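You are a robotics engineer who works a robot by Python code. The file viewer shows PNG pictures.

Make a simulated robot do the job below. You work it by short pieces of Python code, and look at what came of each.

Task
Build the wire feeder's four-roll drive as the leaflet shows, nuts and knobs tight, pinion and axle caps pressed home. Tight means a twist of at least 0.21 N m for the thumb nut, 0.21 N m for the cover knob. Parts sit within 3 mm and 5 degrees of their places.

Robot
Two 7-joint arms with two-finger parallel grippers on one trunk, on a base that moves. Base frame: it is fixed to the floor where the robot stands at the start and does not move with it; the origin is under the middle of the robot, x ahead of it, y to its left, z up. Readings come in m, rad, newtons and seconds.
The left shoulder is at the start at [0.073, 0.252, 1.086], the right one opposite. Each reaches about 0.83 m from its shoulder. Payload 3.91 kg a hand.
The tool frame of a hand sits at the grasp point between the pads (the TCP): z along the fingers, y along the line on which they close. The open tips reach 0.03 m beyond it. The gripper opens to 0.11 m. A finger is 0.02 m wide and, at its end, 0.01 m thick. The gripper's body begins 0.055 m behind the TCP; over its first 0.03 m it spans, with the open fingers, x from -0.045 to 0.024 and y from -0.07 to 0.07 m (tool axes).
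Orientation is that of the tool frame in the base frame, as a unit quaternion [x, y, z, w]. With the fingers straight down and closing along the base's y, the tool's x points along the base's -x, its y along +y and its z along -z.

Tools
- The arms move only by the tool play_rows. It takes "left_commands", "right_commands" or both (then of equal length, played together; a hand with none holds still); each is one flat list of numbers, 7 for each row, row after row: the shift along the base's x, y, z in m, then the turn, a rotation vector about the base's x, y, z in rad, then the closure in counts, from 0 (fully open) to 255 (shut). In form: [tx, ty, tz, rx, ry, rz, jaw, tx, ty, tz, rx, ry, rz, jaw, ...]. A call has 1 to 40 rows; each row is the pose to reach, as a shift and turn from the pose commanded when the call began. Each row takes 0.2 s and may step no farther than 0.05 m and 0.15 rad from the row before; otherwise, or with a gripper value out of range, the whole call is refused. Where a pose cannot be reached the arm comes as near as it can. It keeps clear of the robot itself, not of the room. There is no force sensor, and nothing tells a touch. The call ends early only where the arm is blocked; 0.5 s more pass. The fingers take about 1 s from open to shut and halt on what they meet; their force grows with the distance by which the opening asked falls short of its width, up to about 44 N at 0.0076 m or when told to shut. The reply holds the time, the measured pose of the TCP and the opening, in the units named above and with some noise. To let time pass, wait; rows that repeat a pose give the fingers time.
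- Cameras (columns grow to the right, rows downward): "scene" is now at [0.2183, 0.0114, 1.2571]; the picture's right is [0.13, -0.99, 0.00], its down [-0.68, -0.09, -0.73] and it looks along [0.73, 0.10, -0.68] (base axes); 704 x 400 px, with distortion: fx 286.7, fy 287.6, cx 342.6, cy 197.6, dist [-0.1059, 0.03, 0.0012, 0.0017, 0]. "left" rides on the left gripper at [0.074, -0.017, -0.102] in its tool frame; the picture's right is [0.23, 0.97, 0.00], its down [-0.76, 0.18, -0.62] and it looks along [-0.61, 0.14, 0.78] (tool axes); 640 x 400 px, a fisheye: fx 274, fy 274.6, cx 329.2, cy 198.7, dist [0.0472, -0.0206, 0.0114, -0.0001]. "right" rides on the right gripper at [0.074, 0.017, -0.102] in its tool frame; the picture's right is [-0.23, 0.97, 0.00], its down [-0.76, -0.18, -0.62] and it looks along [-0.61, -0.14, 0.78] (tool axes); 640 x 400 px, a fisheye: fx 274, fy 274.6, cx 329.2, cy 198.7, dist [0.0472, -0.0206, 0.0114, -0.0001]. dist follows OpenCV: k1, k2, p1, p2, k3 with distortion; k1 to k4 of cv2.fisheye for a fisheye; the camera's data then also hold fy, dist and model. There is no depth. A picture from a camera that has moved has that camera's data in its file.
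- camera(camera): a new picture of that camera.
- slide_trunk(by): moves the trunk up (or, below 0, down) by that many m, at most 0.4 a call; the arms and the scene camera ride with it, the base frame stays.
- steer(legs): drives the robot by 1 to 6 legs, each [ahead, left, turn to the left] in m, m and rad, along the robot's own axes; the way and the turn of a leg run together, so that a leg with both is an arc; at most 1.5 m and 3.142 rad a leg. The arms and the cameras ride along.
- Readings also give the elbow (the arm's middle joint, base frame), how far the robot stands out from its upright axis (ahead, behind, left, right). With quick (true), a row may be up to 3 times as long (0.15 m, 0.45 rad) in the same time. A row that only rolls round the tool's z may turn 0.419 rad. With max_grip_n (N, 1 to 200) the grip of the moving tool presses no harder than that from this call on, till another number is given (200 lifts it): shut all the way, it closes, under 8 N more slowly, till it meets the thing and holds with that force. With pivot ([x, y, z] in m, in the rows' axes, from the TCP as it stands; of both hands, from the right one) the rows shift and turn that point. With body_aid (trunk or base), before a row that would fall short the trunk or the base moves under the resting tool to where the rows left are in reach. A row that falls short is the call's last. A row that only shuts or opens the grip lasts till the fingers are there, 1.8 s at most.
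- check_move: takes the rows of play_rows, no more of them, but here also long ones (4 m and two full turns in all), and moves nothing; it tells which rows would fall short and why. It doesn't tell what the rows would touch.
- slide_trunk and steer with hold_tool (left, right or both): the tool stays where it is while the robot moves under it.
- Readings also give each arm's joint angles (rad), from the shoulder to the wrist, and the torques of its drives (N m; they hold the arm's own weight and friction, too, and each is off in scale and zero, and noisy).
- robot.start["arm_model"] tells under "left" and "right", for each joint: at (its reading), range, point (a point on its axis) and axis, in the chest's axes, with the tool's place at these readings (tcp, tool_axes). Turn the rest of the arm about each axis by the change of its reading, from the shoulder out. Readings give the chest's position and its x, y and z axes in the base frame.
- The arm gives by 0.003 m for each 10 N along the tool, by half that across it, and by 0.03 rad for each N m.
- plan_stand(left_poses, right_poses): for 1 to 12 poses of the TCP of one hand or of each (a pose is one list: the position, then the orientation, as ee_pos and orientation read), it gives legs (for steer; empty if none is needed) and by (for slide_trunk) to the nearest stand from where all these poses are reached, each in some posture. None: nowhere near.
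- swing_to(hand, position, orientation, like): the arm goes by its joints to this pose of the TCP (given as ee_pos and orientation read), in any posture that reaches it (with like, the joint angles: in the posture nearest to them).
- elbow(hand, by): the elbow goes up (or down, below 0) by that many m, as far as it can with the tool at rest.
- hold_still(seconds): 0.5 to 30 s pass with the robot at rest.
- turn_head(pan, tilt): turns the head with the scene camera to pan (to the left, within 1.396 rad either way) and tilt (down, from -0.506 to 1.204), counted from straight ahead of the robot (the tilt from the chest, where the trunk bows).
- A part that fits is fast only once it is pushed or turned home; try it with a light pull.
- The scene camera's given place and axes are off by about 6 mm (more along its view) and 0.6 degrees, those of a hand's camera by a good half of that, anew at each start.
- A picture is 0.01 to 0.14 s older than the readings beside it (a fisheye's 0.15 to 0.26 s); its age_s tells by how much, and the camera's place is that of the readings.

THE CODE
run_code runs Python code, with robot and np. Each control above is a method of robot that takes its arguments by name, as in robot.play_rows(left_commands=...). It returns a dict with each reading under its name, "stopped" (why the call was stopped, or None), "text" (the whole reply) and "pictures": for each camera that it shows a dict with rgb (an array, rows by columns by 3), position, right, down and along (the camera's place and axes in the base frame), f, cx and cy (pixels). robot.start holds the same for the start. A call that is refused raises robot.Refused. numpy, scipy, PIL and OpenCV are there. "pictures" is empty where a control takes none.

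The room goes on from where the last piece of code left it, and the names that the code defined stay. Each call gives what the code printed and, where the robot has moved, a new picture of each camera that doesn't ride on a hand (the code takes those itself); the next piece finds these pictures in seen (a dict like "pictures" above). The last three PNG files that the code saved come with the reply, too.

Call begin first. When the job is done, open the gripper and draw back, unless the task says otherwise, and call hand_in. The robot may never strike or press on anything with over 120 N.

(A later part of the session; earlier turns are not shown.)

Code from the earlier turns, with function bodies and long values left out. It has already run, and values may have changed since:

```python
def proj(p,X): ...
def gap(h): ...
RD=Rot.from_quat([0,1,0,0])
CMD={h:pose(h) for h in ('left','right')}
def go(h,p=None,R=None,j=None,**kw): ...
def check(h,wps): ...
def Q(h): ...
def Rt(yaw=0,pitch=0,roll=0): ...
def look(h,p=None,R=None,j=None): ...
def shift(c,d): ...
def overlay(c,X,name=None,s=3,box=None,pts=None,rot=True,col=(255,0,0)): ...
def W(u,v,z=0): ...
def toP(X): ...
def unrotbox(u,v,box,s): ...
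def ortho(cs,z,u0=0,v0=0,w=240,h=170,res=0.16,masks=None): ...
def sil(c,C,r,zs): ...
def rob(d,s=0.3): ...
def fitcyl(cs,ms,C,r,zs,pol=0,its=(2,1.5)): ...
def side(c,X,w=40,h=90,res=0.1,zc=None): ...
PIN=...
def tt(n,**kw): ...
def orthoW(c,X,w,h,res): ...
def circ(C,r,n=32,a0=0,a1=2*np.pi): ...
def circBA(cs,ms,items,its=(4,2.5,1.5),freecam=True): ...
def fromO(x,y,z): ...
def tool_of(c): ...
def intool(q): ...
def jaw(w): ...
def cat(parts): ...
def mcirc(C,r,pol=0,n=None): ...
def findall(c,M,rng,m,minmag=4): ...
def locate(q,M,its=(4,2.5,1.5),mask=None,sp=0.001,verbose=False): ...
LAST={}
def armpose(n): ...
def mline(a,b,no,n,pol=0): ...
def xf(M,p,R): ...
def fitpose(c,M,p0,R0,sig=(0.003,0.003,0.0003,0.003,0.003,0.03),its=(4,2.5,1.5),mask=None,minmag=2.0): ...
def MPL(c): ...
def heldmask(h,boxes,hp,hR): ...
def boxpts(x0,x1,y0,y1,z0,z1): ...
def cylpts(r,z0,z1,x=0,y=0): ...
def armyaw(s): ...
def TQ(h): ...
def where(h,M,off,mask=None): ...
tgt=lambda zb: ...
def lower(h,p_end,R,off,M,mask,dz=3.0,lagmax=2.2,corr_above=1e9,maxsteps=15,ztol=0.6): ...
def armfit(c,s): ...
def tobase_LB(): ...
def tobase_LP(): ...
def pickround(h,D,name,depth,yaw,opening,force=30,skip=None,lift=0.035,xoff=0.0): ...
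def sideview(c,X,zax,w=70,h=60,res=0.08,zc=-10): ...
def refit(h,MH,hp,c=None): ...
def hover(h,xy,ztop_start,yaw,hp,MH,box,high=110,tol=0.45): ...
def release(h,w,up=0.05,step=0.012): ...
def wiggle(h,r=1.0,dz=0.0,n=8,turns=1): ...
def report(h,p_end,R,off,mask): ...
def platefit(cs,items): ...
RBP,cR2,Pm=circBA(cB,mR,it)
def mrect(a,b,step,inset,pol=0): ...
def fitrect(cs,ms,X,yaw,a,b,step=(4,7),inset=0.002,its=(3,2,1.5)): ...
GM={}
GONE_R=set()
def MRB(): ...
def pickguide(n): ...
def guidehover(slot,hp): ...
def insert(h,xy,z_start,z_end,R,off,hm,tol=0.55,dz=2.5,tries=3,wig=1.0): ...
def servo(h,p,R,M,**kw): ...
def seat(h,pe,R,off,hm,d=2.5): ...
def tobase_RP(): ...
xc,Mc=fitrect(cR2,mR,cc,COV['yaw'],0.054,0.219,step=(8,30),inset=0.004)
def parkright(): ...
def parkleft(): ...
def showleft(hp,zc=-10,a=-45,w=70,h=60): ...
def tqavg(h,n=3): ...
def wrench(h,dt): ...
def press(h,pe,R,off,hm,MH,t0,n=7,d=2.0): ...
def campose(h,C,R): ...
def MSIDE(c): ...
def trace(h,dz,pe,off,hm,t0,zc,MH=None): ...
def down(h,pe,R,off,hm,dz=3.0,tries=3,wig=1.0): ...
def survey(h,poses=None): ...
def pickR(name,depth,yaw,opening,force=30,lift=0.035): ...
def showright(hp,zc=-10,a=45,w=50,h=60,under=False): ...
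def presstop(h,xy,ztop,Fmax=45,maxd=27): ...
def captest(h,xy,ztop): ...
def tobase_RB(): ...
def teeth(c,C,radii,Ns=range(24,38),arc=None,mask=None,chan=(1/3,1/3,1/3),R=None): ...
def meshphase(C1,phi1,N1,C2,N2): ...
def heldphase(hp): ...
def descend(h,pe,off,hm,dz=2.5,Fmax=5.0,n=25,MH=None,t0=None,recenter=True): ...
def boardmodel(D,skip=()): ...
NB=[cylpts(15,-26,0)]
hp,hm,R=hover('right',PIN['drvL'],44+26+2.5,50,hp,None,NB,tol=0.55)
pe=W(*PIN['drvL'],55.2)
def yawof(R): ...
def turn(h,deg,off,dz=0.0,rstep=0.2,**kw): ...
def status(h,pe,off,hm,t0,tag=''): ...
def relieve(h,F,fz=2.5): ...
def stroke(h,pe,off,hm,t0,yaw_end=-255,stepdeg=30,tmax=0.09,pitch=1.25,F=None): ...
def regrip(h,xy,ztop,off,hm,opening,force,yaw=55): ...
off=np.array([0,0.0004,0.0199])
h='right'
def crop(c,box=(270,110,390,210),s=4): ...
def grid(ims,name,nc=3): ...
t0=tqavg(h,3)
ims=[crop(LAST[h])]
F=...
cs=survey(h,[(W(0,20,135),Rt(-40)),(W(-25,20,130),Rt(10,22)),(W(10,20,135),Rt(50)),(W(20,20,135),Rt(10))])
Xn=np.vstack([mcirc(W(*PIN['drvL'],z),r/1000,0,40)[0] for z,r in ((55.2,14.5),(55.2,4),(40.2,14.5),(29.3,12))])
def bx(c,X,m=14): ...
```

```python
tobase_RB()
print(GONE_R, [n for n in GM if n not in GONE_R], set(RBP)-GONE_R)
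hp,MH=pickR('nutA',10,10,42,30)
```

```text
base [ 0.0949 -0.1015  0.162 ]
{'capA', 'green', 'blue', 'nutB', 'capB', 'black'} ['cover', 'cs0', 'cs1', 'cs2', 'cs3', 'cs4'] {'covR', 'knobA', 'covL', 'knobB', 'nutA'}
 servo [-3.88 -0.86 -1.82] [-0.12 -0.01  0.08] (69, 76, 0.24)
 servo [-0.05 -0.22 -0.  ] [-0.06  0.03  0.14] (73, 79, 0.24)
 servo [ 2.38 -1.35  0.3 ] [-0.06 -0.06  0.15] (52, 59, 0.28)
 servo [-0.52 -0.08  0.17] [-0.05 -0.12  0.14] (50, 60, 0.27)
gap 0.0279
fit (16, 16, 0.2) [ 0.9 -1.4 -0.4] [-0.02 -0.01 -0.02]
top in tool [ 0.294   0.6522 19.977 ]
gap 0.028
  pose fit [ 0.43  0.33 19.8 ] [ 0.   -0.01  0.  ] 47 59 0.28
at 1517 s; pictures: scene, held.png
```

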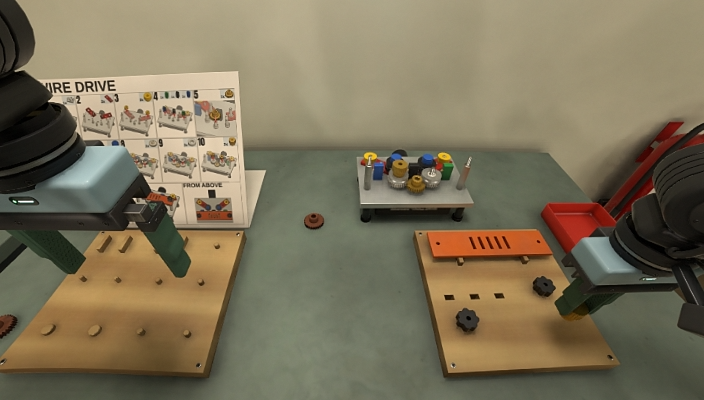

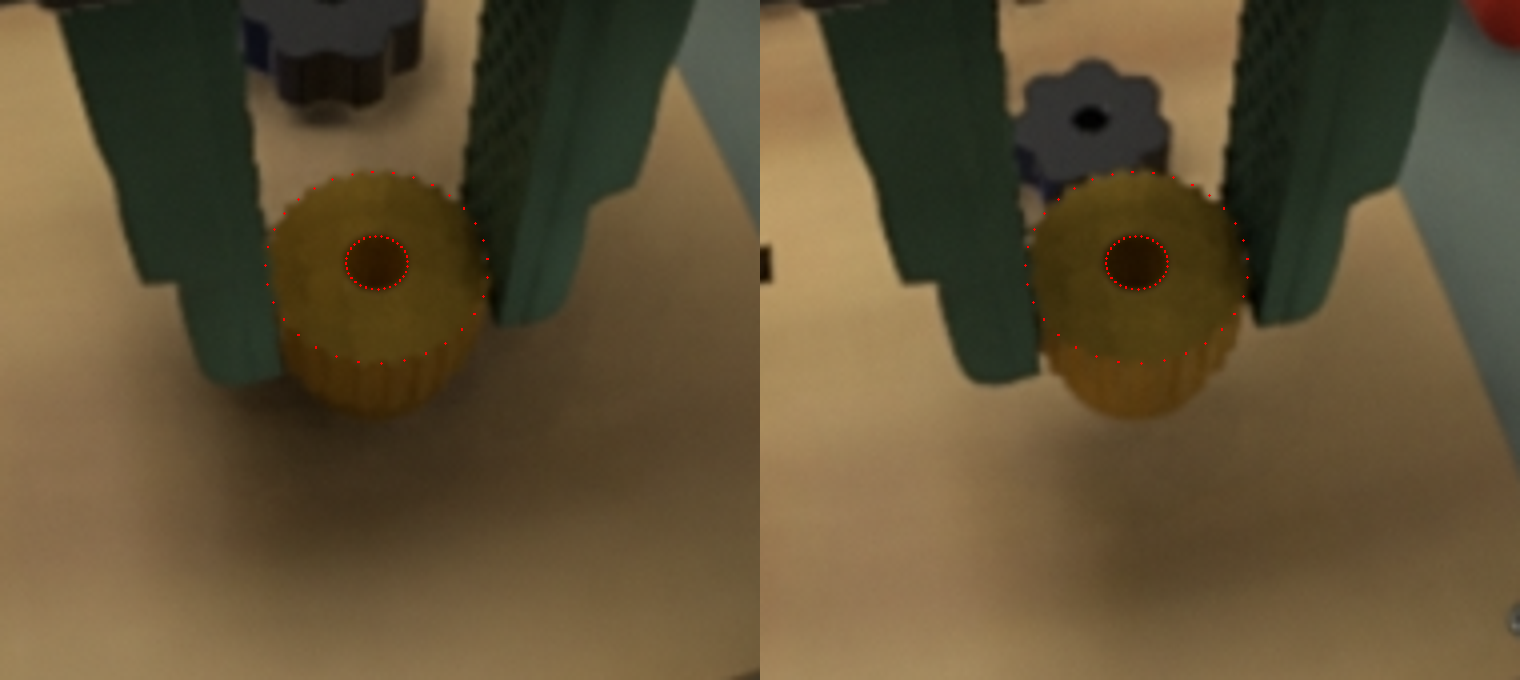

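```python
tobase_RP()
hp[1]=0.0004
hp,hm,R=hover('right',PIN['drvR'],72.5,50,hp,None,NB)
off=hp.copy(); pe=W(*PIN['drvR'],55.2)
q=look(h); c=locate(q,MPL,mask=hm,verbose=True)
p_,_=fitpose(intool(c),MH,hp,RD,sig=(0.001,0.0003,0.0002,0.001,0.001,0.001),its=(2.5,1.5))
overlay(c,c['pts'],'now',3)
```

```text
base [ 0.2323 -0.0894  0.168 ]
 servo [-0.39  1.27  0.34] [-0.05 -0.11 -0.1 ] (66, 72, 0.11)
 servo [ 0.51  0.62 -0.59] [-0.03 -0.1  -0.09] (67, 71, 0.12)
 servo [-0.24 -0.81  0.95] [ 0.01 -0.07 -0.09] (68, 71, 0.12)
 servo [ 0.46 -0.61 -1.98] [-0.   -0.15 -0.1 ] (68, 72, 0.1)
 servo [ 0.65 -0.67  1.45] [ 0.05 -0.06 -0.07] (64, 66, 0.11)
 servo [0.23 0.44 0.06] [ 0.   -0.02 -0.04] (68, 71, 0.1)
 servo [0.29 0.39 0.2 ] [-0.01 -0.04 -0.05] (67, 70, 0.12)
 servo [ 0.29 -0.54 -0.5 ] [-0.02 -0.09 -0.06] (64, 67, 0.1)
fit (66, 69, 0.09) [-0.  -0.1 -0.2] [-0.01  0.06  0.02]
  pose fit [ 0.47  0.37 19.67] [ 0. -0.  0.] 49 60 0.27
at 1532 s; pictures: scene, now.png
```

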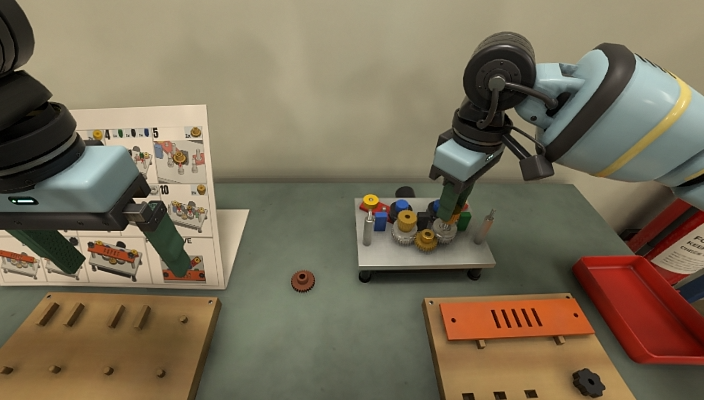

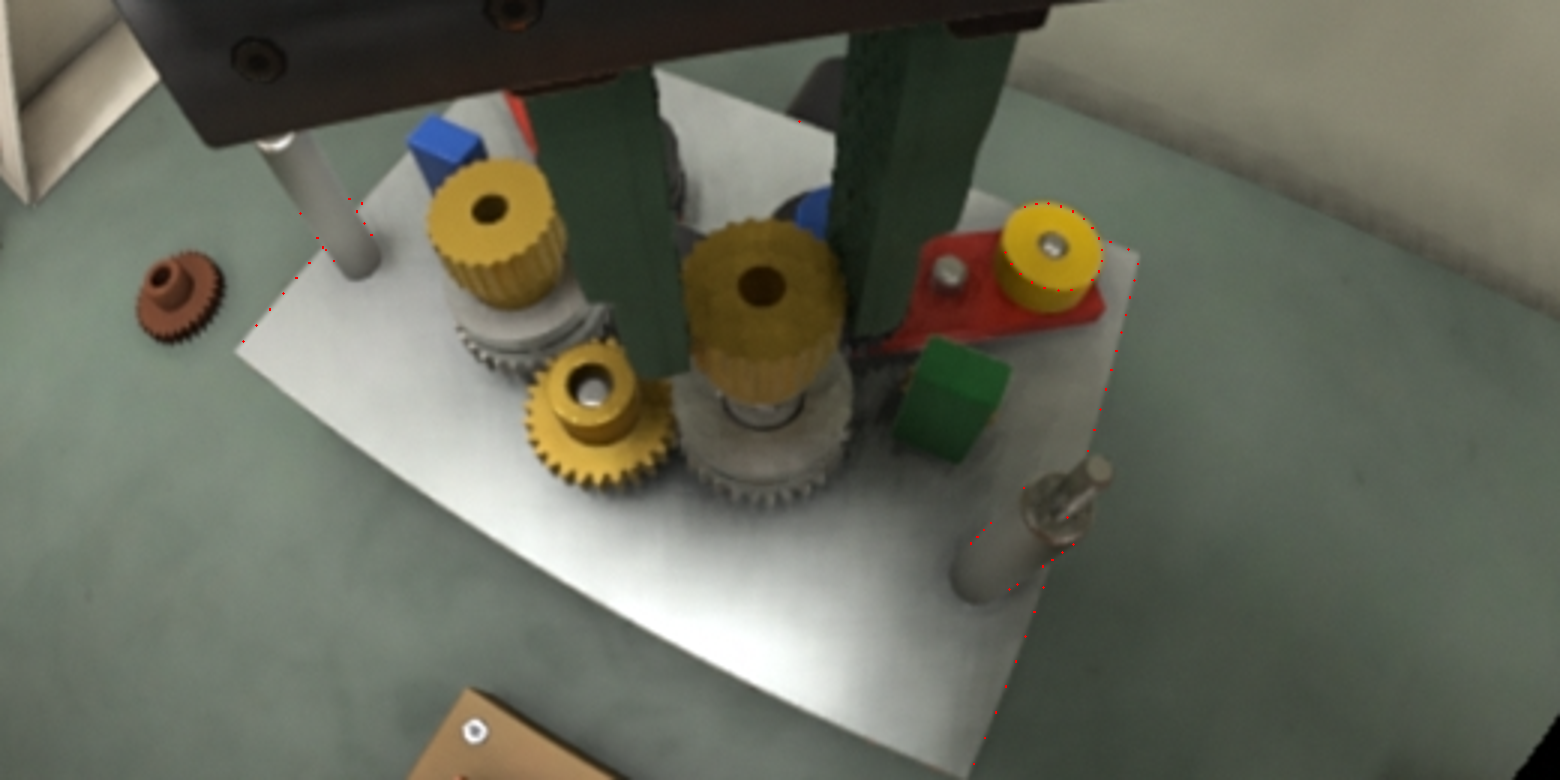

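```python
X,F,t0=descend(h,pe,off,hm,dz=2.0,Fmax=3.5,MH=MH)
overlay(LAST[h],None,'now',3)
```

```text
-2.0 hand [ 0.65  0.79 15.33] part z 15.61 F [ 0.1  0.5 -0.1 -0.1  0.   0. ]
-4.0 hand [ 0.41 -0.36 13.49] part z 13.91 F [-0.5 -0.5 -0.3  0.1  0.  -0. ]
-6.0 hand [ 0.41 -0.21 11.49] part z 11.73 F [ 0.1  0.3 -0.1 -0.1  0.  -0. ]
-8.0 hand [ 0.49 -0.25  9.5 ] part z 9.92 F [ 0.1  0.1 -0.1 -0.   0.  -0. ]
-10.0 hand [0.21 0.02 7.7 ] part z 8.00 F [ 0.2  0.5 -0.  -0.1  0.1 -0. ]
-12.0 hand [0.17 0.05 5.37] part z 5.87 F [ 0.5  0.5 -0.1 -0.1  0.1 -0. ]
-14.0 hand [-0.64 -0.27  3.92] part z 4.28 F [ 0.5  0.3  0.  -0.1  0.1 -0. ]
-16.0 hand [-0.45 -0.25  2.99] part z 3.35 F [ 1.8  0.3  3.5 -0.1  0.1 -0. ]
at 1546 s; pictures: scene, now.png
```

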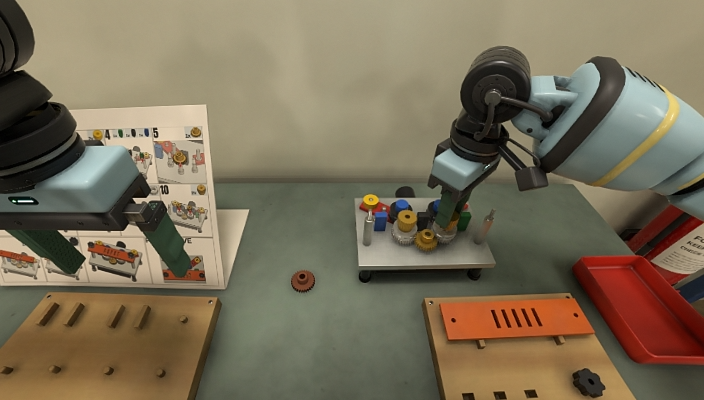

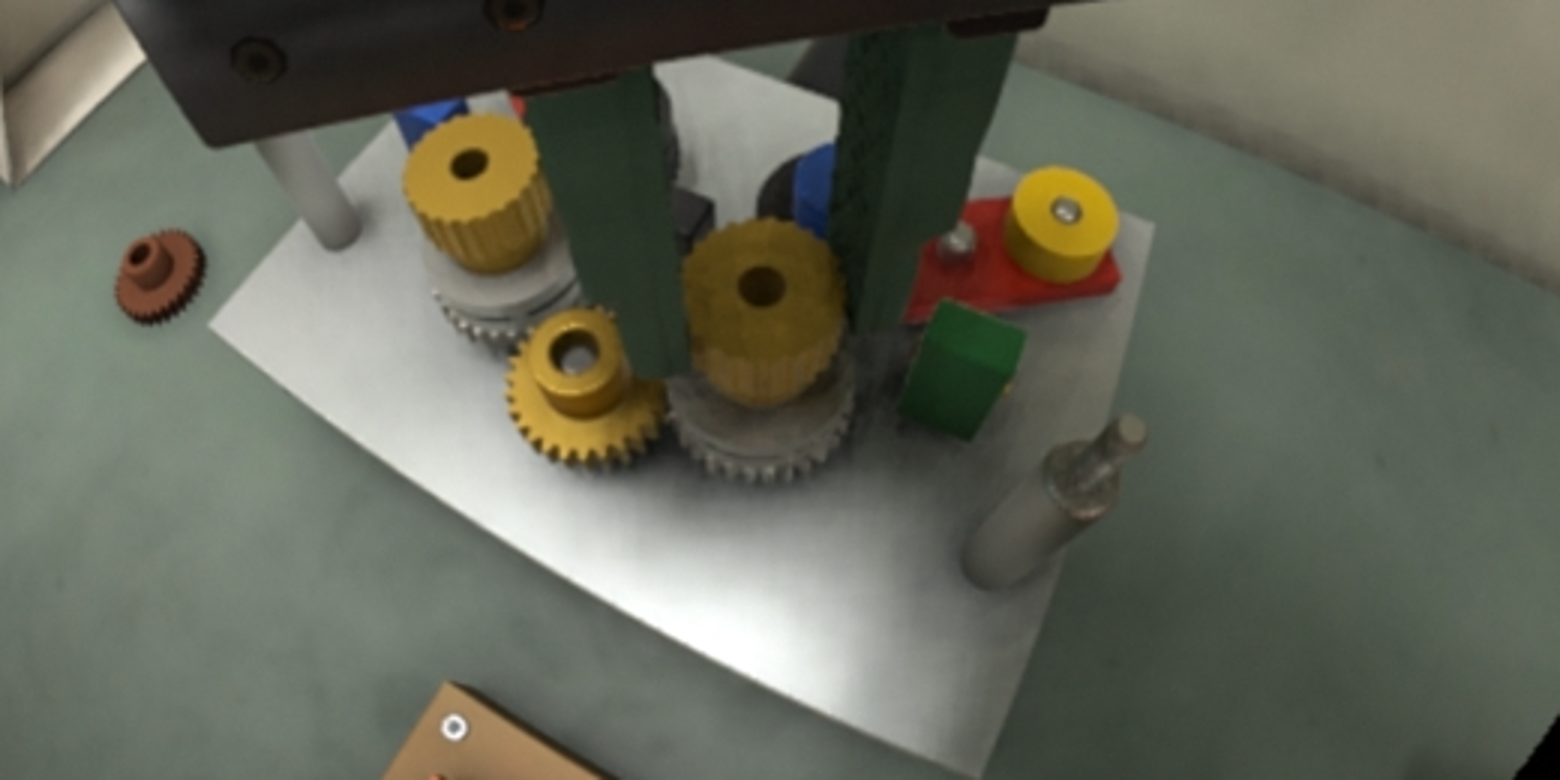

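```python
tight=stroke(h,pe,off,hm,t0,F=F,stepdeg=30,tmax=0.09)
print(tight)
overlay(LAST[h],None,'now',3)
```

```text
yaw cmd 20.0 real 20.0 err [-0.23 -0.17  2.8 ] F [2.3 0.9 6. ] t7 0.040 q7 -2.238 gap 0.028 (49, 51, 0.09)
 yaw cmd -10.0 real -10.0 err [-0.21 -0.07  2.45] F [0.5 0.3 1. ] t7 -0.030 q7 -1.712 gap 0.028 (79, 79, 0.16)
 yaw cmd -40.0 real -39.8 err [-0.39 -0.4   2.48] F [-0.  -0.3  0.9] t7 -0.035 q7 -1.192 gap 0.028 (77, 78, 0.13)
 yaw cmd -70.0 real -69.9 err [-0.26  0.43  2.73] F [0.5 0.  3.5] t7 -0.030 q7 -0.667 gap 0.028 (60, 62, 0.18)
 yaw cmd -100.0 real -100.0 err [0.08 0.32 2.55] F [-2.6 -3.5  2. ] t7 0.025 q7 -0.14 gap 0.0276 (77, 83, 0.18)
 yaw cmd -130.0 real -130.2 err [0.26 0.43 2.72] F [-2.3 -4.3  1.3] t7 0.025 q7 0.387 gap 0.0276 (95, 100, 0.13)
 yaw cmd -160.0 real -160.1 err [0.36 0.02 2.43] F [0.3 0.5 1.1] t7 -0.040 q7 0.908 gap 0.0276 (106, 121, 0.18)
 yaw cmd 170.0 real 170.0 err [ 0.4  -0.15  2.31] F [1.4 0.8 3.6] t7 0.010 q7 1.433 gap 0.0276 (101, 119, 0.27)
 yaw cmd 140.0 real 139.9 err [ 0.15 -0.35  2.13] F [-0.3 -0.   0.9] t7 -0.025 q7 1.958 gap 0.0276 (103, 110, 0.13)
 yaw cmd 110.0 real 110.1 err [-0.17 -0.78  2.26] F [-0.2 -0.2  0.8] t7 -0.005 q7 2.478 gap 0.0276 (90, 93, 0.11)
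 yaw cmd 96.1 real 96.3 err [-0.26 -0.7   2.05] F [0.6 3.6 3.6] t7 0.025 q7 2.716 gap 0.0276 (82, 86, 0.1)
False
at 1568 s; pictures: scene, now.png
```

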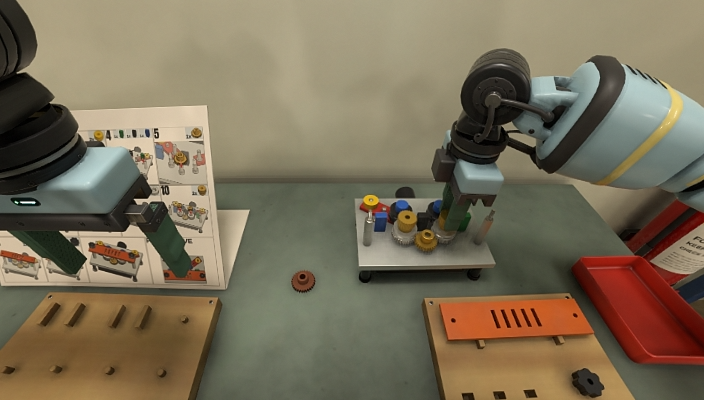

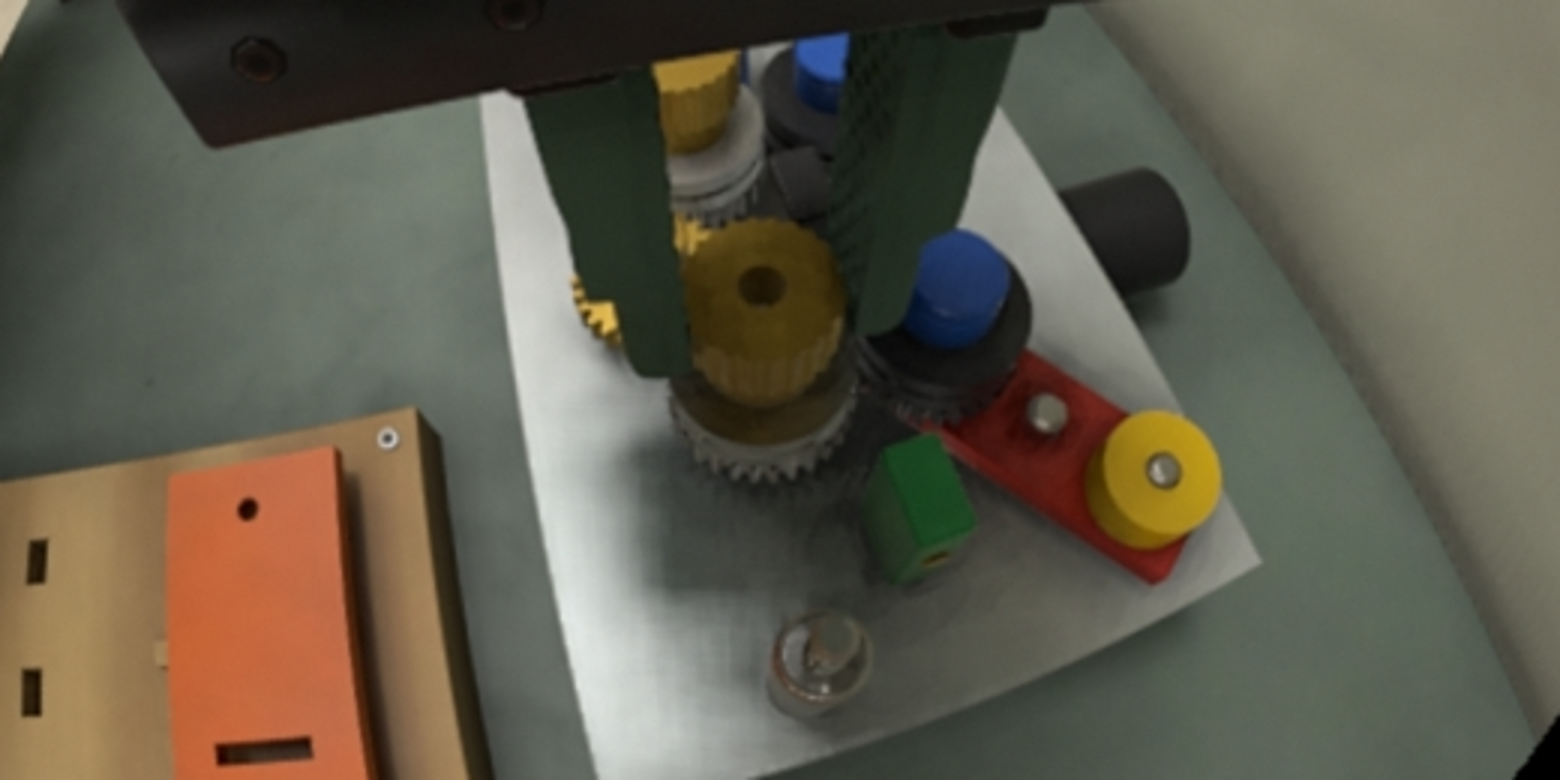

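```python
def stroke2(h,pe,off,hm,t0,stepdeg=40,fine=10,tfine=0.11,tstop=0.42,pitch=1.25,F=None,fz=2.0,qmax=2.70):
    d0=stepdeg; log=[]
    while True:
        room=np.degrees(qmax-Q(h)[6])
        if room<6: return False,log
        d=min(d0,room)
        if F is not None:
            dd=relieve(h,F,fz)
            if dd.any(): go(h,CMD[h][0]+dd)
        turn(h,-d,off,dz=-pitch*d/360); a=(TQ(h)-t0)[6]; X,F,t7=status(h,pe,off,hm,t0,'first %.3f'%a); log.append((a,t7,gap(h),(X-pe)[2]*1000,LAST[h]))
        if max(a,t7)>tfine: d0=fine
        if a>tstop: return True,log
z=2.05
for s in range(2):
    t0=regrip(h,PIN['drvR'],55.2+z,off,hm,38,44)
    tight,log=stroke2(h,pe,off,hm,t0); z=log[-1][3]
    print('stroke',s,tight,z)
    if tight: break
```

```text
servo [-0.    2.28  0.66] [-0.05 -0.05 -0.08] (55, 58, 0.12)
 servo [0.5  0.58 0.44] [-0.03 -0.02 -0.03] (59, 62, 0.09)
 servo [0.4  0.69 0.49] [-0.03 -0.03 -0.01] (57, 61, 0.11)
 servo [-0.51 -0.45 -0.55] [-0.03 -0.02  0.06] (58, 62, 0.11)
first 0.047 yaw cmd 15.0 real 14.8 err [1.07 0.1  2.27] F [ 0.2 -6.5  0.1] t7 0.007 q7 -2.149 gap 0.0283 (52, 56, 0.06)
first 0.047 yaw cmd -25.0 real -25.1 err [ 0.92 -0.9   1.92] F [ 1.8 -5.7  0.2] t7 0.032 q7 -1.45 gap 0.0283 (79, 83, 0.15)
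first 0.027 yaw cmd -65.0 real -65.4 err [ 0.26 -0.92  2.23] F [ 0.6 -4.4 -1.6] t7 0.037 q7 -0.744 gap 0.0283 (59, 59, 0.16)
first 0.027 yaw cmd -105.0 real -105.2 err [-0.16 -0.85  2.27] F [-3.6 -4.9  0.4] t7 -0.003 q7 -0.049 gap 0.0283 (80, 85, 0.2)
first 0.037 yaw cmd -145.0 real -145.0 err [-0.88 -0.61  2.14] F [-5.6 -1.9  1.9] t7 -0.028 q7 0.649 gap 0.0283 (97, 105, 0.15)
first 0.027 yaw cmd 175.0 real 174.9 err [-1.07 -0.08  1.74] F [-2.8 -1.2  2.9] t7 0.007 q7 1.347 gap 0.0283 (100, 117, 0.24)
first 0.017 yaw cmd 135.0 real 134.9 err [-0.9   0.5   1.64] F [-4.2 -0.2 -0.3] t7 0.017 q7 2.047 gap 0.0283 (94, 98, 0.12)
first 0.027 yaw cmd 97.6 real 97.6 err [-0.54  0.68  1.57] F [-0.   4.9  2.6] t7 0.007 q7 2.695 gap 0.0283 (82, 83, 0.11)
stroke 0 False 1.56849641234591
 servo [0.5  1.83 1.1 ] [ 0.04 -0.25 -0.02] (55, 57, 0.1)
 servo [0.67 0.94 0.1 ] [ 0.03 -0.24  0.1 ] (55, 59, 0.12)
 servo [-0.65 -0.88  0.17] [-0.05 -0.19 -0.01] (60, 61, 0.14)
 servo [0.1  0.28 0.15] [-0.06 -0.21  0.03] (53, 55, 0.13)
first 0.030 yaw cmd 15.0 real 14.9 err [-0.14 -0.05  1.35] F [3.7 1.5 0.5] t7 0.040 q7 -2.147 gap 0.0276 (47, 49, 0.06)
first 0.030 yaw cmd -25.0 real -25.0 err [-0.19 -0.32  0.96] F [ 3.2 -2.   0.3] t7 0.035 q7 -1.449 gap 0.0276 (81, 84, 0.19)
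first 0.020 yaw cmd -65.0 real -65.2 err [-0.17  0.22  1.29] F [ 1.3 -1.9  0.7] t7 0.005 q7 -0.745 gap 0.0276 (58, 58, 0.15)
first 0.030 yaw cmd -105.0 real -104.9 err [-0.11  0.37  1.22] F [-3.3 -4.7  2.4] t7 0.035 q7 -0.051 gap 0.0276 (79, 83, 0.18)
first 0.040 yaw cmd -145.0 real -145.0 err [0.09 0.13 1.16] F [-0.9 -0.2 -0.3] t7 -0.050 q7 0.648 gap 0.0276 (98, 107, 0.14)
first 0.040 yaw cmd 175.0 real 175.0 err [ 0.15 -0.17  0.76] F [-4.  -1.7  3.6] t7 0.025 q7 1.346 gap 0.0276 (105, 121, 0.25)
first 0.020 yaw cmd 135.0 real 135.0 err [ 0.13 -0.33  0.66] F [-0.6 -2.9  2.3] t7 0.020 q7 2.046 gap 0.0276 (91, 97, 0.14)
first 0.020 yaw cmd 97.5 real 97.3 err [-0.25 -0.46  0.64] F [-0.4  2.2  2.4] t7 0.030 q7 2.7 gap 0.0276 (82, 84, 0.12)
stroke 1 False 0.6388278469114939
at 1628 s; pictures: scene
```

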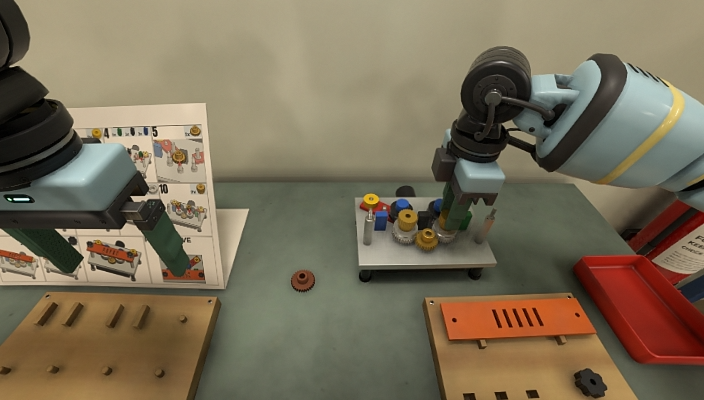

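```python
for s in range(2):
    t0=regrip(h,PIN['drvR'],55.2+max(z-0.3,-0.7),off,hm,38,44)
    tight,log=stroke2(h,pe,off,hm,t0,stepdeg=30,fine=12); z=log[-1][3]
    print('stroke',s,tight,z)
    if tight: break
grid([crop(l[4]) for l in log[-12:]],'tight',4)
```

```text
servo [0.65 0.25 0.64] [-0.06  0.06 -0.11] (57, 59, 0.12)
 servo [0.65 0.4  0.74] [-0.07  0.07 -0.05] (56, 60, 0.11)
 servo [-0.33  0.18 -0.35] [-0.05  0.08  0.  ] (58, 62, 0.12)
first 0.040 yaw cmd 25.0 real 24.9 err [ 0.23 -0.    0.45] F [ 3.1  1.4 -0.2] t7 0.050 q7 -2.321 gap 0.0283 (43, 47, 0.05)
first 0.040 yaw cmd -5.0 real -5.1 err [ 0.31 -0.32 -0.01] F [ 0.3 -3.1  0.2] t7 0.040 q7 -1.798 gap 0.0283 (73, 82, 0.14)
first 0.110 yaw cmd -35.0 real -35.1 err [ 0.19 -0.58  0.05] F [ 0.9 -4.7  0.7] t7 0.055 q7 -1.272 gap 0.0283 (79, 81, 0.17)
first 0.160 yaw cmd -65.0 real -65.2 err [-0.16 -0.02  0.29] F [-0.1 -4.   2.1] t7 0.090 q7 -0.745 gap 0.0283 (58, 58, 0.14)
first 0.160 yaw cmd -77.0 real -76.8 err [ 0.   -0.28  0.27] F [-3.6 -1.4 -0.1] t7 0.090 q7 -0.545 gap 0.0283 (72, 79, 0.17)
first 0.230 yaw cmd -89.0 real -88.8 err [ 0.04 -0.42  0.16] F [ 2.6 -2.9  2.7] t7 0.110 q7 -0.332 gap 0.0283 (73, 79, 0.15)
first 0.240 yaw cmd -101.0 real -100.8 err [-0.02 -0.11  0.38] F [-2.7 -0.9  2.7] t7 0.115 q7 -0.124 gap 0.0283 (77, 81, 0.18)
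first 0.300 yaw cmd -113.0 real -112.6 err [-0.01 -0.25  0.28] F [-0.4 -1.4  4.5] t7 0.120 q7 0.084 gap 0.0283 (89, 96, 0.16)
first 0.280 yaw cmd -125.0 real -124.7 err [-0.26 -0.02  0.43] F [-0.4 -0.1 -0.1] t7 0.125 q7 0.295 gap 0.0283 (97, 102, 0.14)
first 0.340 yaw cmd -137.0 real -136.5 err [-0.25 -0.07  0.39] F [-3.1 -0.7  2.7] t7 0.160 q7 0.501 gap 0.0283 (96, 99, 0.13)
first 0.390 yaw cmd -149.0 real -148.6 err [-0.23 -0.16  0.25] F [-3.  -0.9  2.8] t7 0.190 q7 0.714 gap 0.0283 (101, 112, 0.15)
first 0.400 yaw cmd -161.0 real -160.6 err [ 0.02 -0.21  0.05] F [-2.   1.7  2.6] t7 0.200 q7 0.925 gap 0.0281 (108, 124, 0.19)
first 0.210 yaw cmd -173.0 real -172.6 err [ 0.87 -0.19 -0.31] F [-1.9  1.7  2.6] t7 0.150 q7 1.126 gap 0.0278 (100, 125, 0.24)
first 0.440 yaw cmd 175.0 real 175.4 err [ 0.37 -0.31 -0.41] F [-0.5  2.8  2.5] t7 0.215 q7 1.342 gap 0.0276 (102, 121, 0.23)
stroke 0 True -0.41261876874820747
at 1665 s; pictures: scene, tight.png
```

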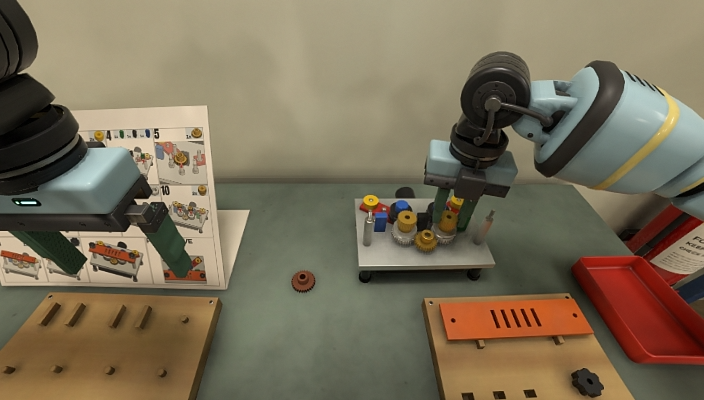

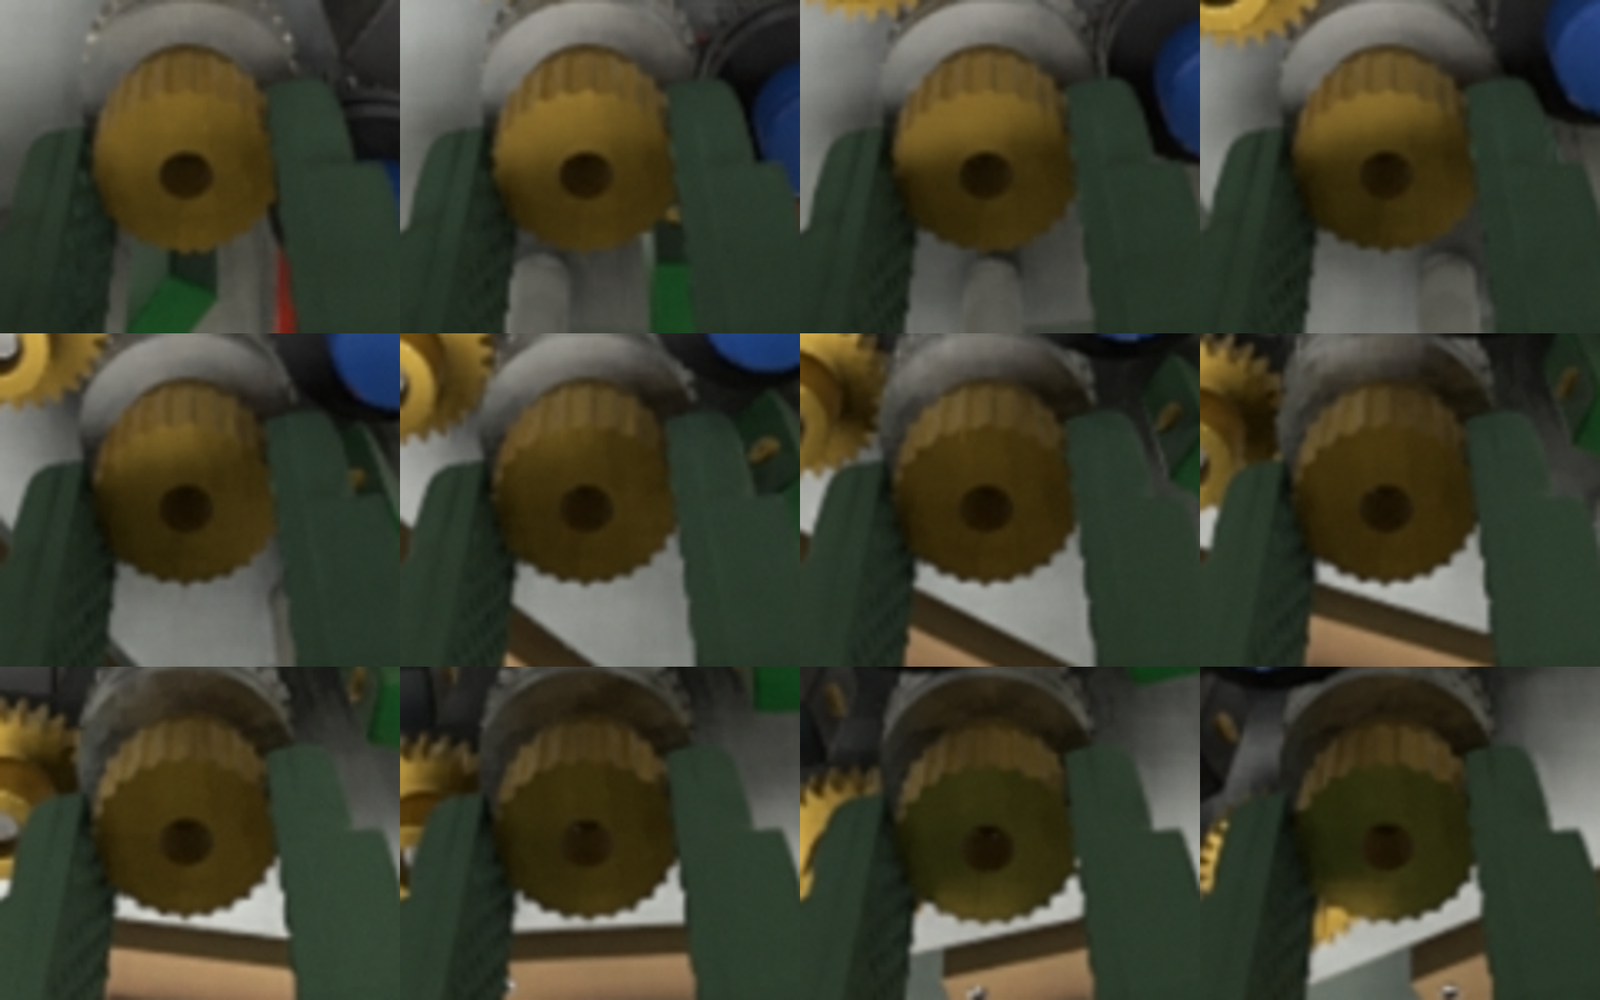

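```python
tight,log=stroke2(h,pe,off,hm,t0,stepdeg=8,fine=8,tstop=0.52)
grid([crop(l[4]) for l in log[-12:]],'tight',4)
```

```text
first 0.460 yaw cmd 167.0 real 167.7 err [ 0.58 -0.27 -0.31] F [-3.   2.   2.1] t7 0.230 q7 1.473 gap 0.0276 (102, 115, 0.25)
first 0.570 yaw cmd 159.0 real 159.5 err [ 0.44 -0.36 -0.52] F [-0.8  2.7  2.3] t7 0.280 q7 1.62 gap 0.0276 (96, 112, 0.2)
at 1668 s; pictures: scene, tight.png
```

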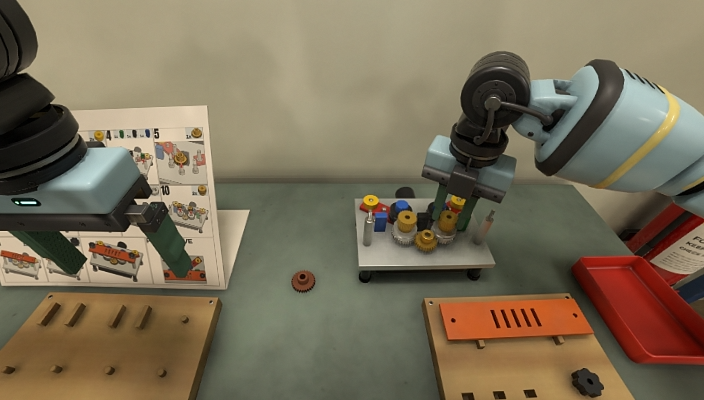

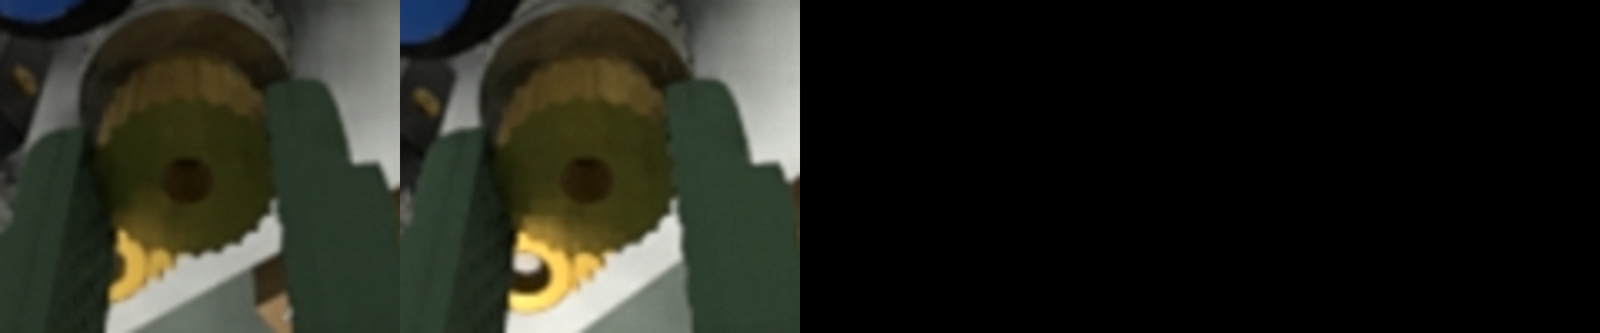

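```python
release(h,38,0.055)
turn(h,(10-yawof(CMD[h][1]))%360,off,rstep=0.3)
cs=survey(h,[(W(20,0,135),Rt(10)),(W(-25,0,130),Rt(10,22)),(W(10,0,135),Rt(50)),(W(0,0,135),Rt(-40)),(W(0,0,135),Rt(-90))])
out,P=platefit(cs,{'nutL':[*PIN['drvL'],54.3,[4.0,14.5],[1,0]],'nutR':[*PIN['drvR'],54.3,[4.0,14.5],[1,0]]})
grid([overlay(c,None,None,2,box=(100,0,560,260)) for c in cs[:4]],'surv',2)
import os
print(sorted(os.listdir('.'),key=os.path.getmtime)[-80:], os.getcwd())
```

```text
fit (123, 134, 0.16) [ 0.7 -0.2 -0.1] [ 0.07  0.04 -0.  ]
fit (120, 123, 0.1) [ 0.3 -0.7 -0.4] [ 0.01  0.03 -0.02]
fit (105, 114, 0.08) [-1.   0.4 -0.5] [ 0.    0.   -0.01]
fit (115, 116, 0.16) [-0.7 -1.2 -1.5] [ 0.14  0.03 -0.02]
fit (97, 101, 0.13) [0.2 0.6 0.3] [-0.   -0.04 -0.05]
nutL [ 0.7613 -0.1105  0.9535] d [ 8.2 29.4]
nutR [ 0.7728 -0.1773  0.9535] d [ 8.2 29.2]
    nutL [-22.51  33.9   53.87]
    nutR [-22.46 -33.84  53.82]
['now.json', 'printed.txt', 'scene.png', 'left.png', 'right.png', 'l0.png', 'l1.png', 'l2.png', 'l.png', 's.png', 's1.png', 'r.png', 'r0.png', 'r1.png', 'r2.png', 'o2.png', 'o3.png', 'o.png', 'nutL.png', 'held.png', 'now.png', 'tight.png', '.new', '.shown', '.mark', 'pics', '.link', 'surv.png'] /workdir/runs/start0
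at 1684 s; pictures: scene, surv.png
```

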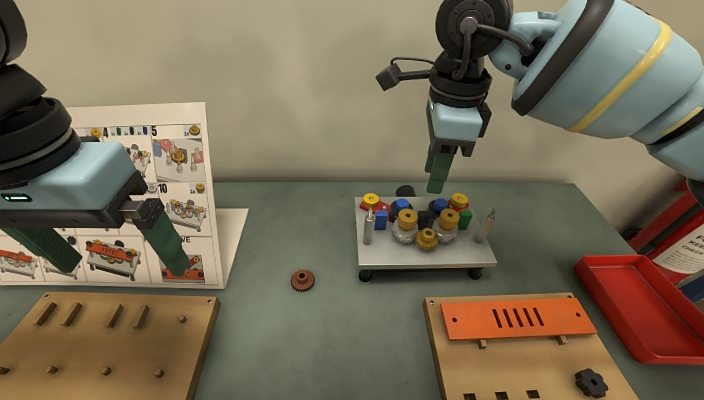

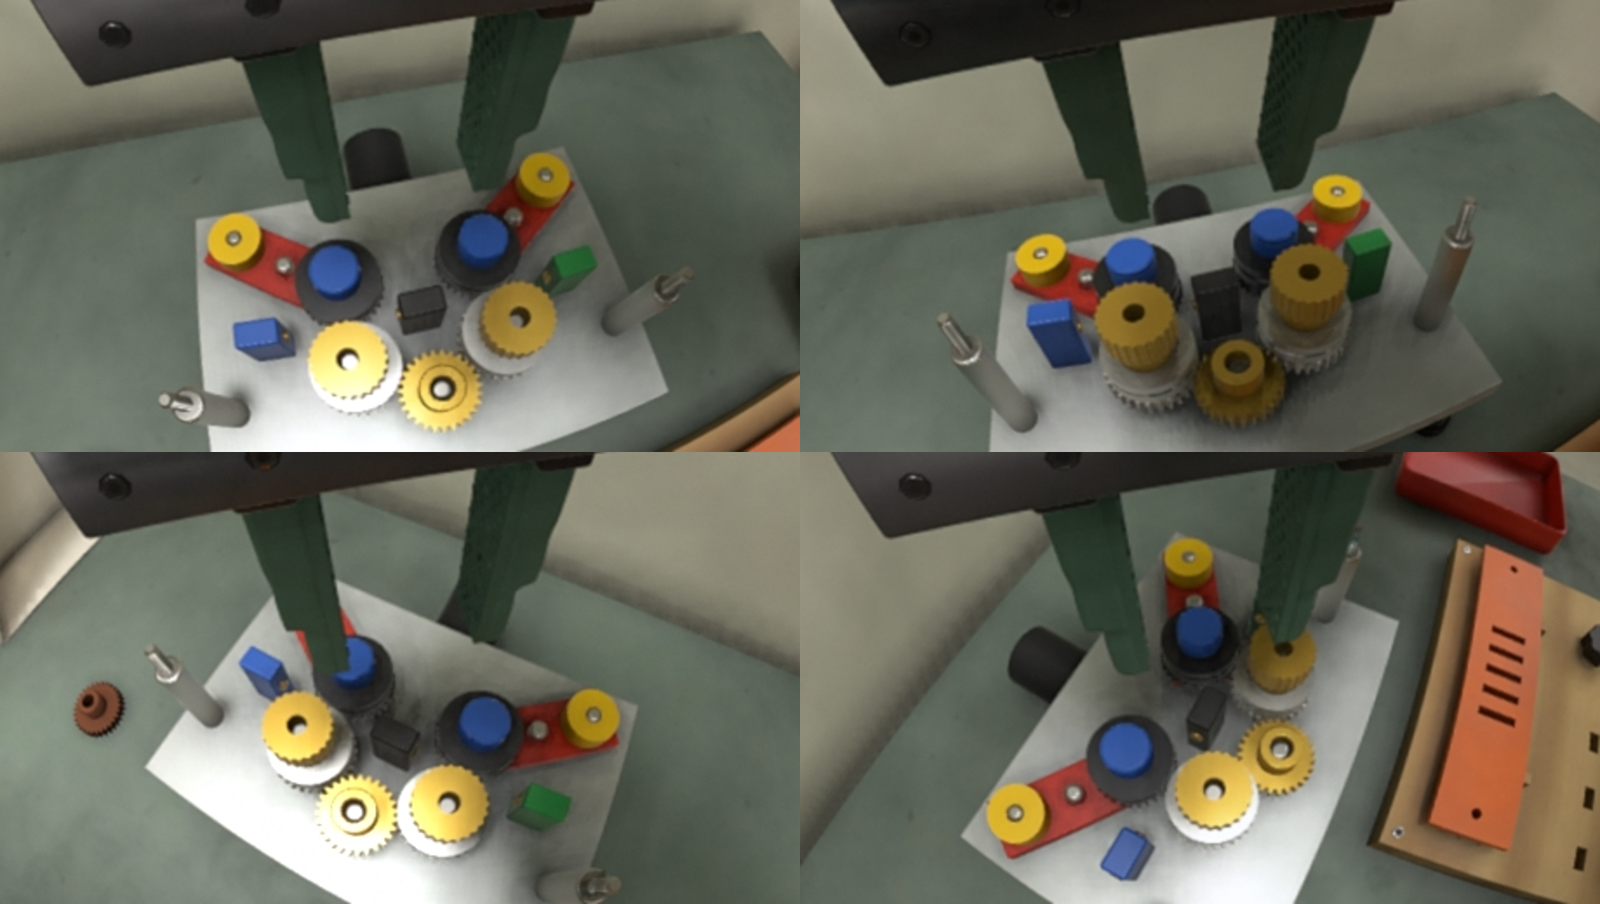

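```python
go(h,CMD[h][0],Rt(-20))
tobase_RB()
print(xc, RBP['covL'],RBP['covR'])
cc=np.array([0.6502,-0.2836,0.8826]); Rg=Rt(9.54-90)
print(check(h,[(cc+[0,0,0.1],Rg),(cc+[0,0,0.019],Rg)]))
```

```text
base [ 0.1031 -0.0996  0.166 ]
[ 0.6502 -0.2836  0.8826  0.1664  0.054   0.2194] [np.float64(0.6350581323614807), np.float64(-0.18875140307615773), np.float64(0.8818480490867426), [np.float64(0.002917672138529127)], [1]] [np.float64(0.6659657757712221), np.float64(-0.37800959739716894), np.float64(0.8827570464043354), [np.float64(0.002962790274386175)], [1]]
every row is in reach
at 1690 s; pictures: scene
```

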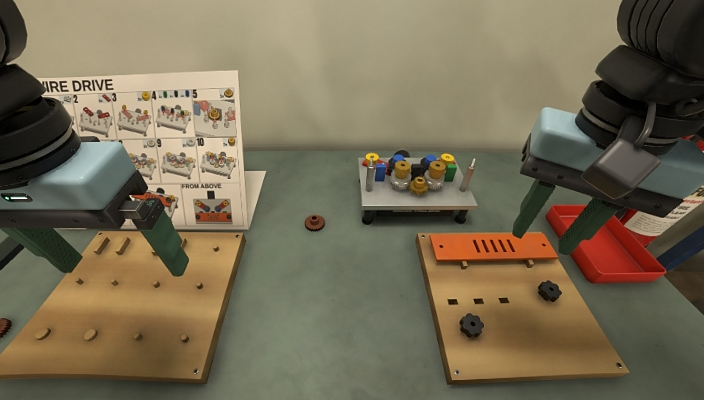

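```python
poses=[(cc+[0.0,0.07,0.10],Rt(10)),(cc+[0.01,-0.07,0.10],Rt(10)),(cc+[-0.01,0.05,0.11],Rt(-80)),(cc+[0.0,-0.06,0.11],Rt(-80)),(np.array([0.58,-0.27,1.0]),Rt(-20)),(np.array([0.55,-0.30,1.0]),Rt(30))]
print(check(h,poses))
qs=[look(h,p,R_,jaw(0.09)) for p,R_ in poses]; csb=[locate(q,MRB(),verbose=True) for q in qs]
grid([overlay(c,c['pts'],None,2,box=(60,0,580,260)) for c in csb],'surv',2)
```

```text
every row is in reach
fit (179, 194, 0.11) [-0.8 -0.   0.7] [0.09 0.03 0.07]
fit (166, 174, 0.13) [-1.2  0.1 -0.3] [-0.07 -0.05 -0.02]
fit (158, 168, 0.11) [-0.7  0.1  1.7] [-0.02  0.04  0.07]
fit (130, 130, 0.15) [-0.3 -0.4 -0.4] [0.   0.04 0.03]
fit (160, 162, 0.08) [-0.2 -1.  -0.5] [ 0.06 -0.01 -0.03]
fit (123, 135, 0.11) [ 1.   1.  -0.2] [ 0.04  0.02 -0.03]
at 1704 s; pictures: scene, surv.png
```

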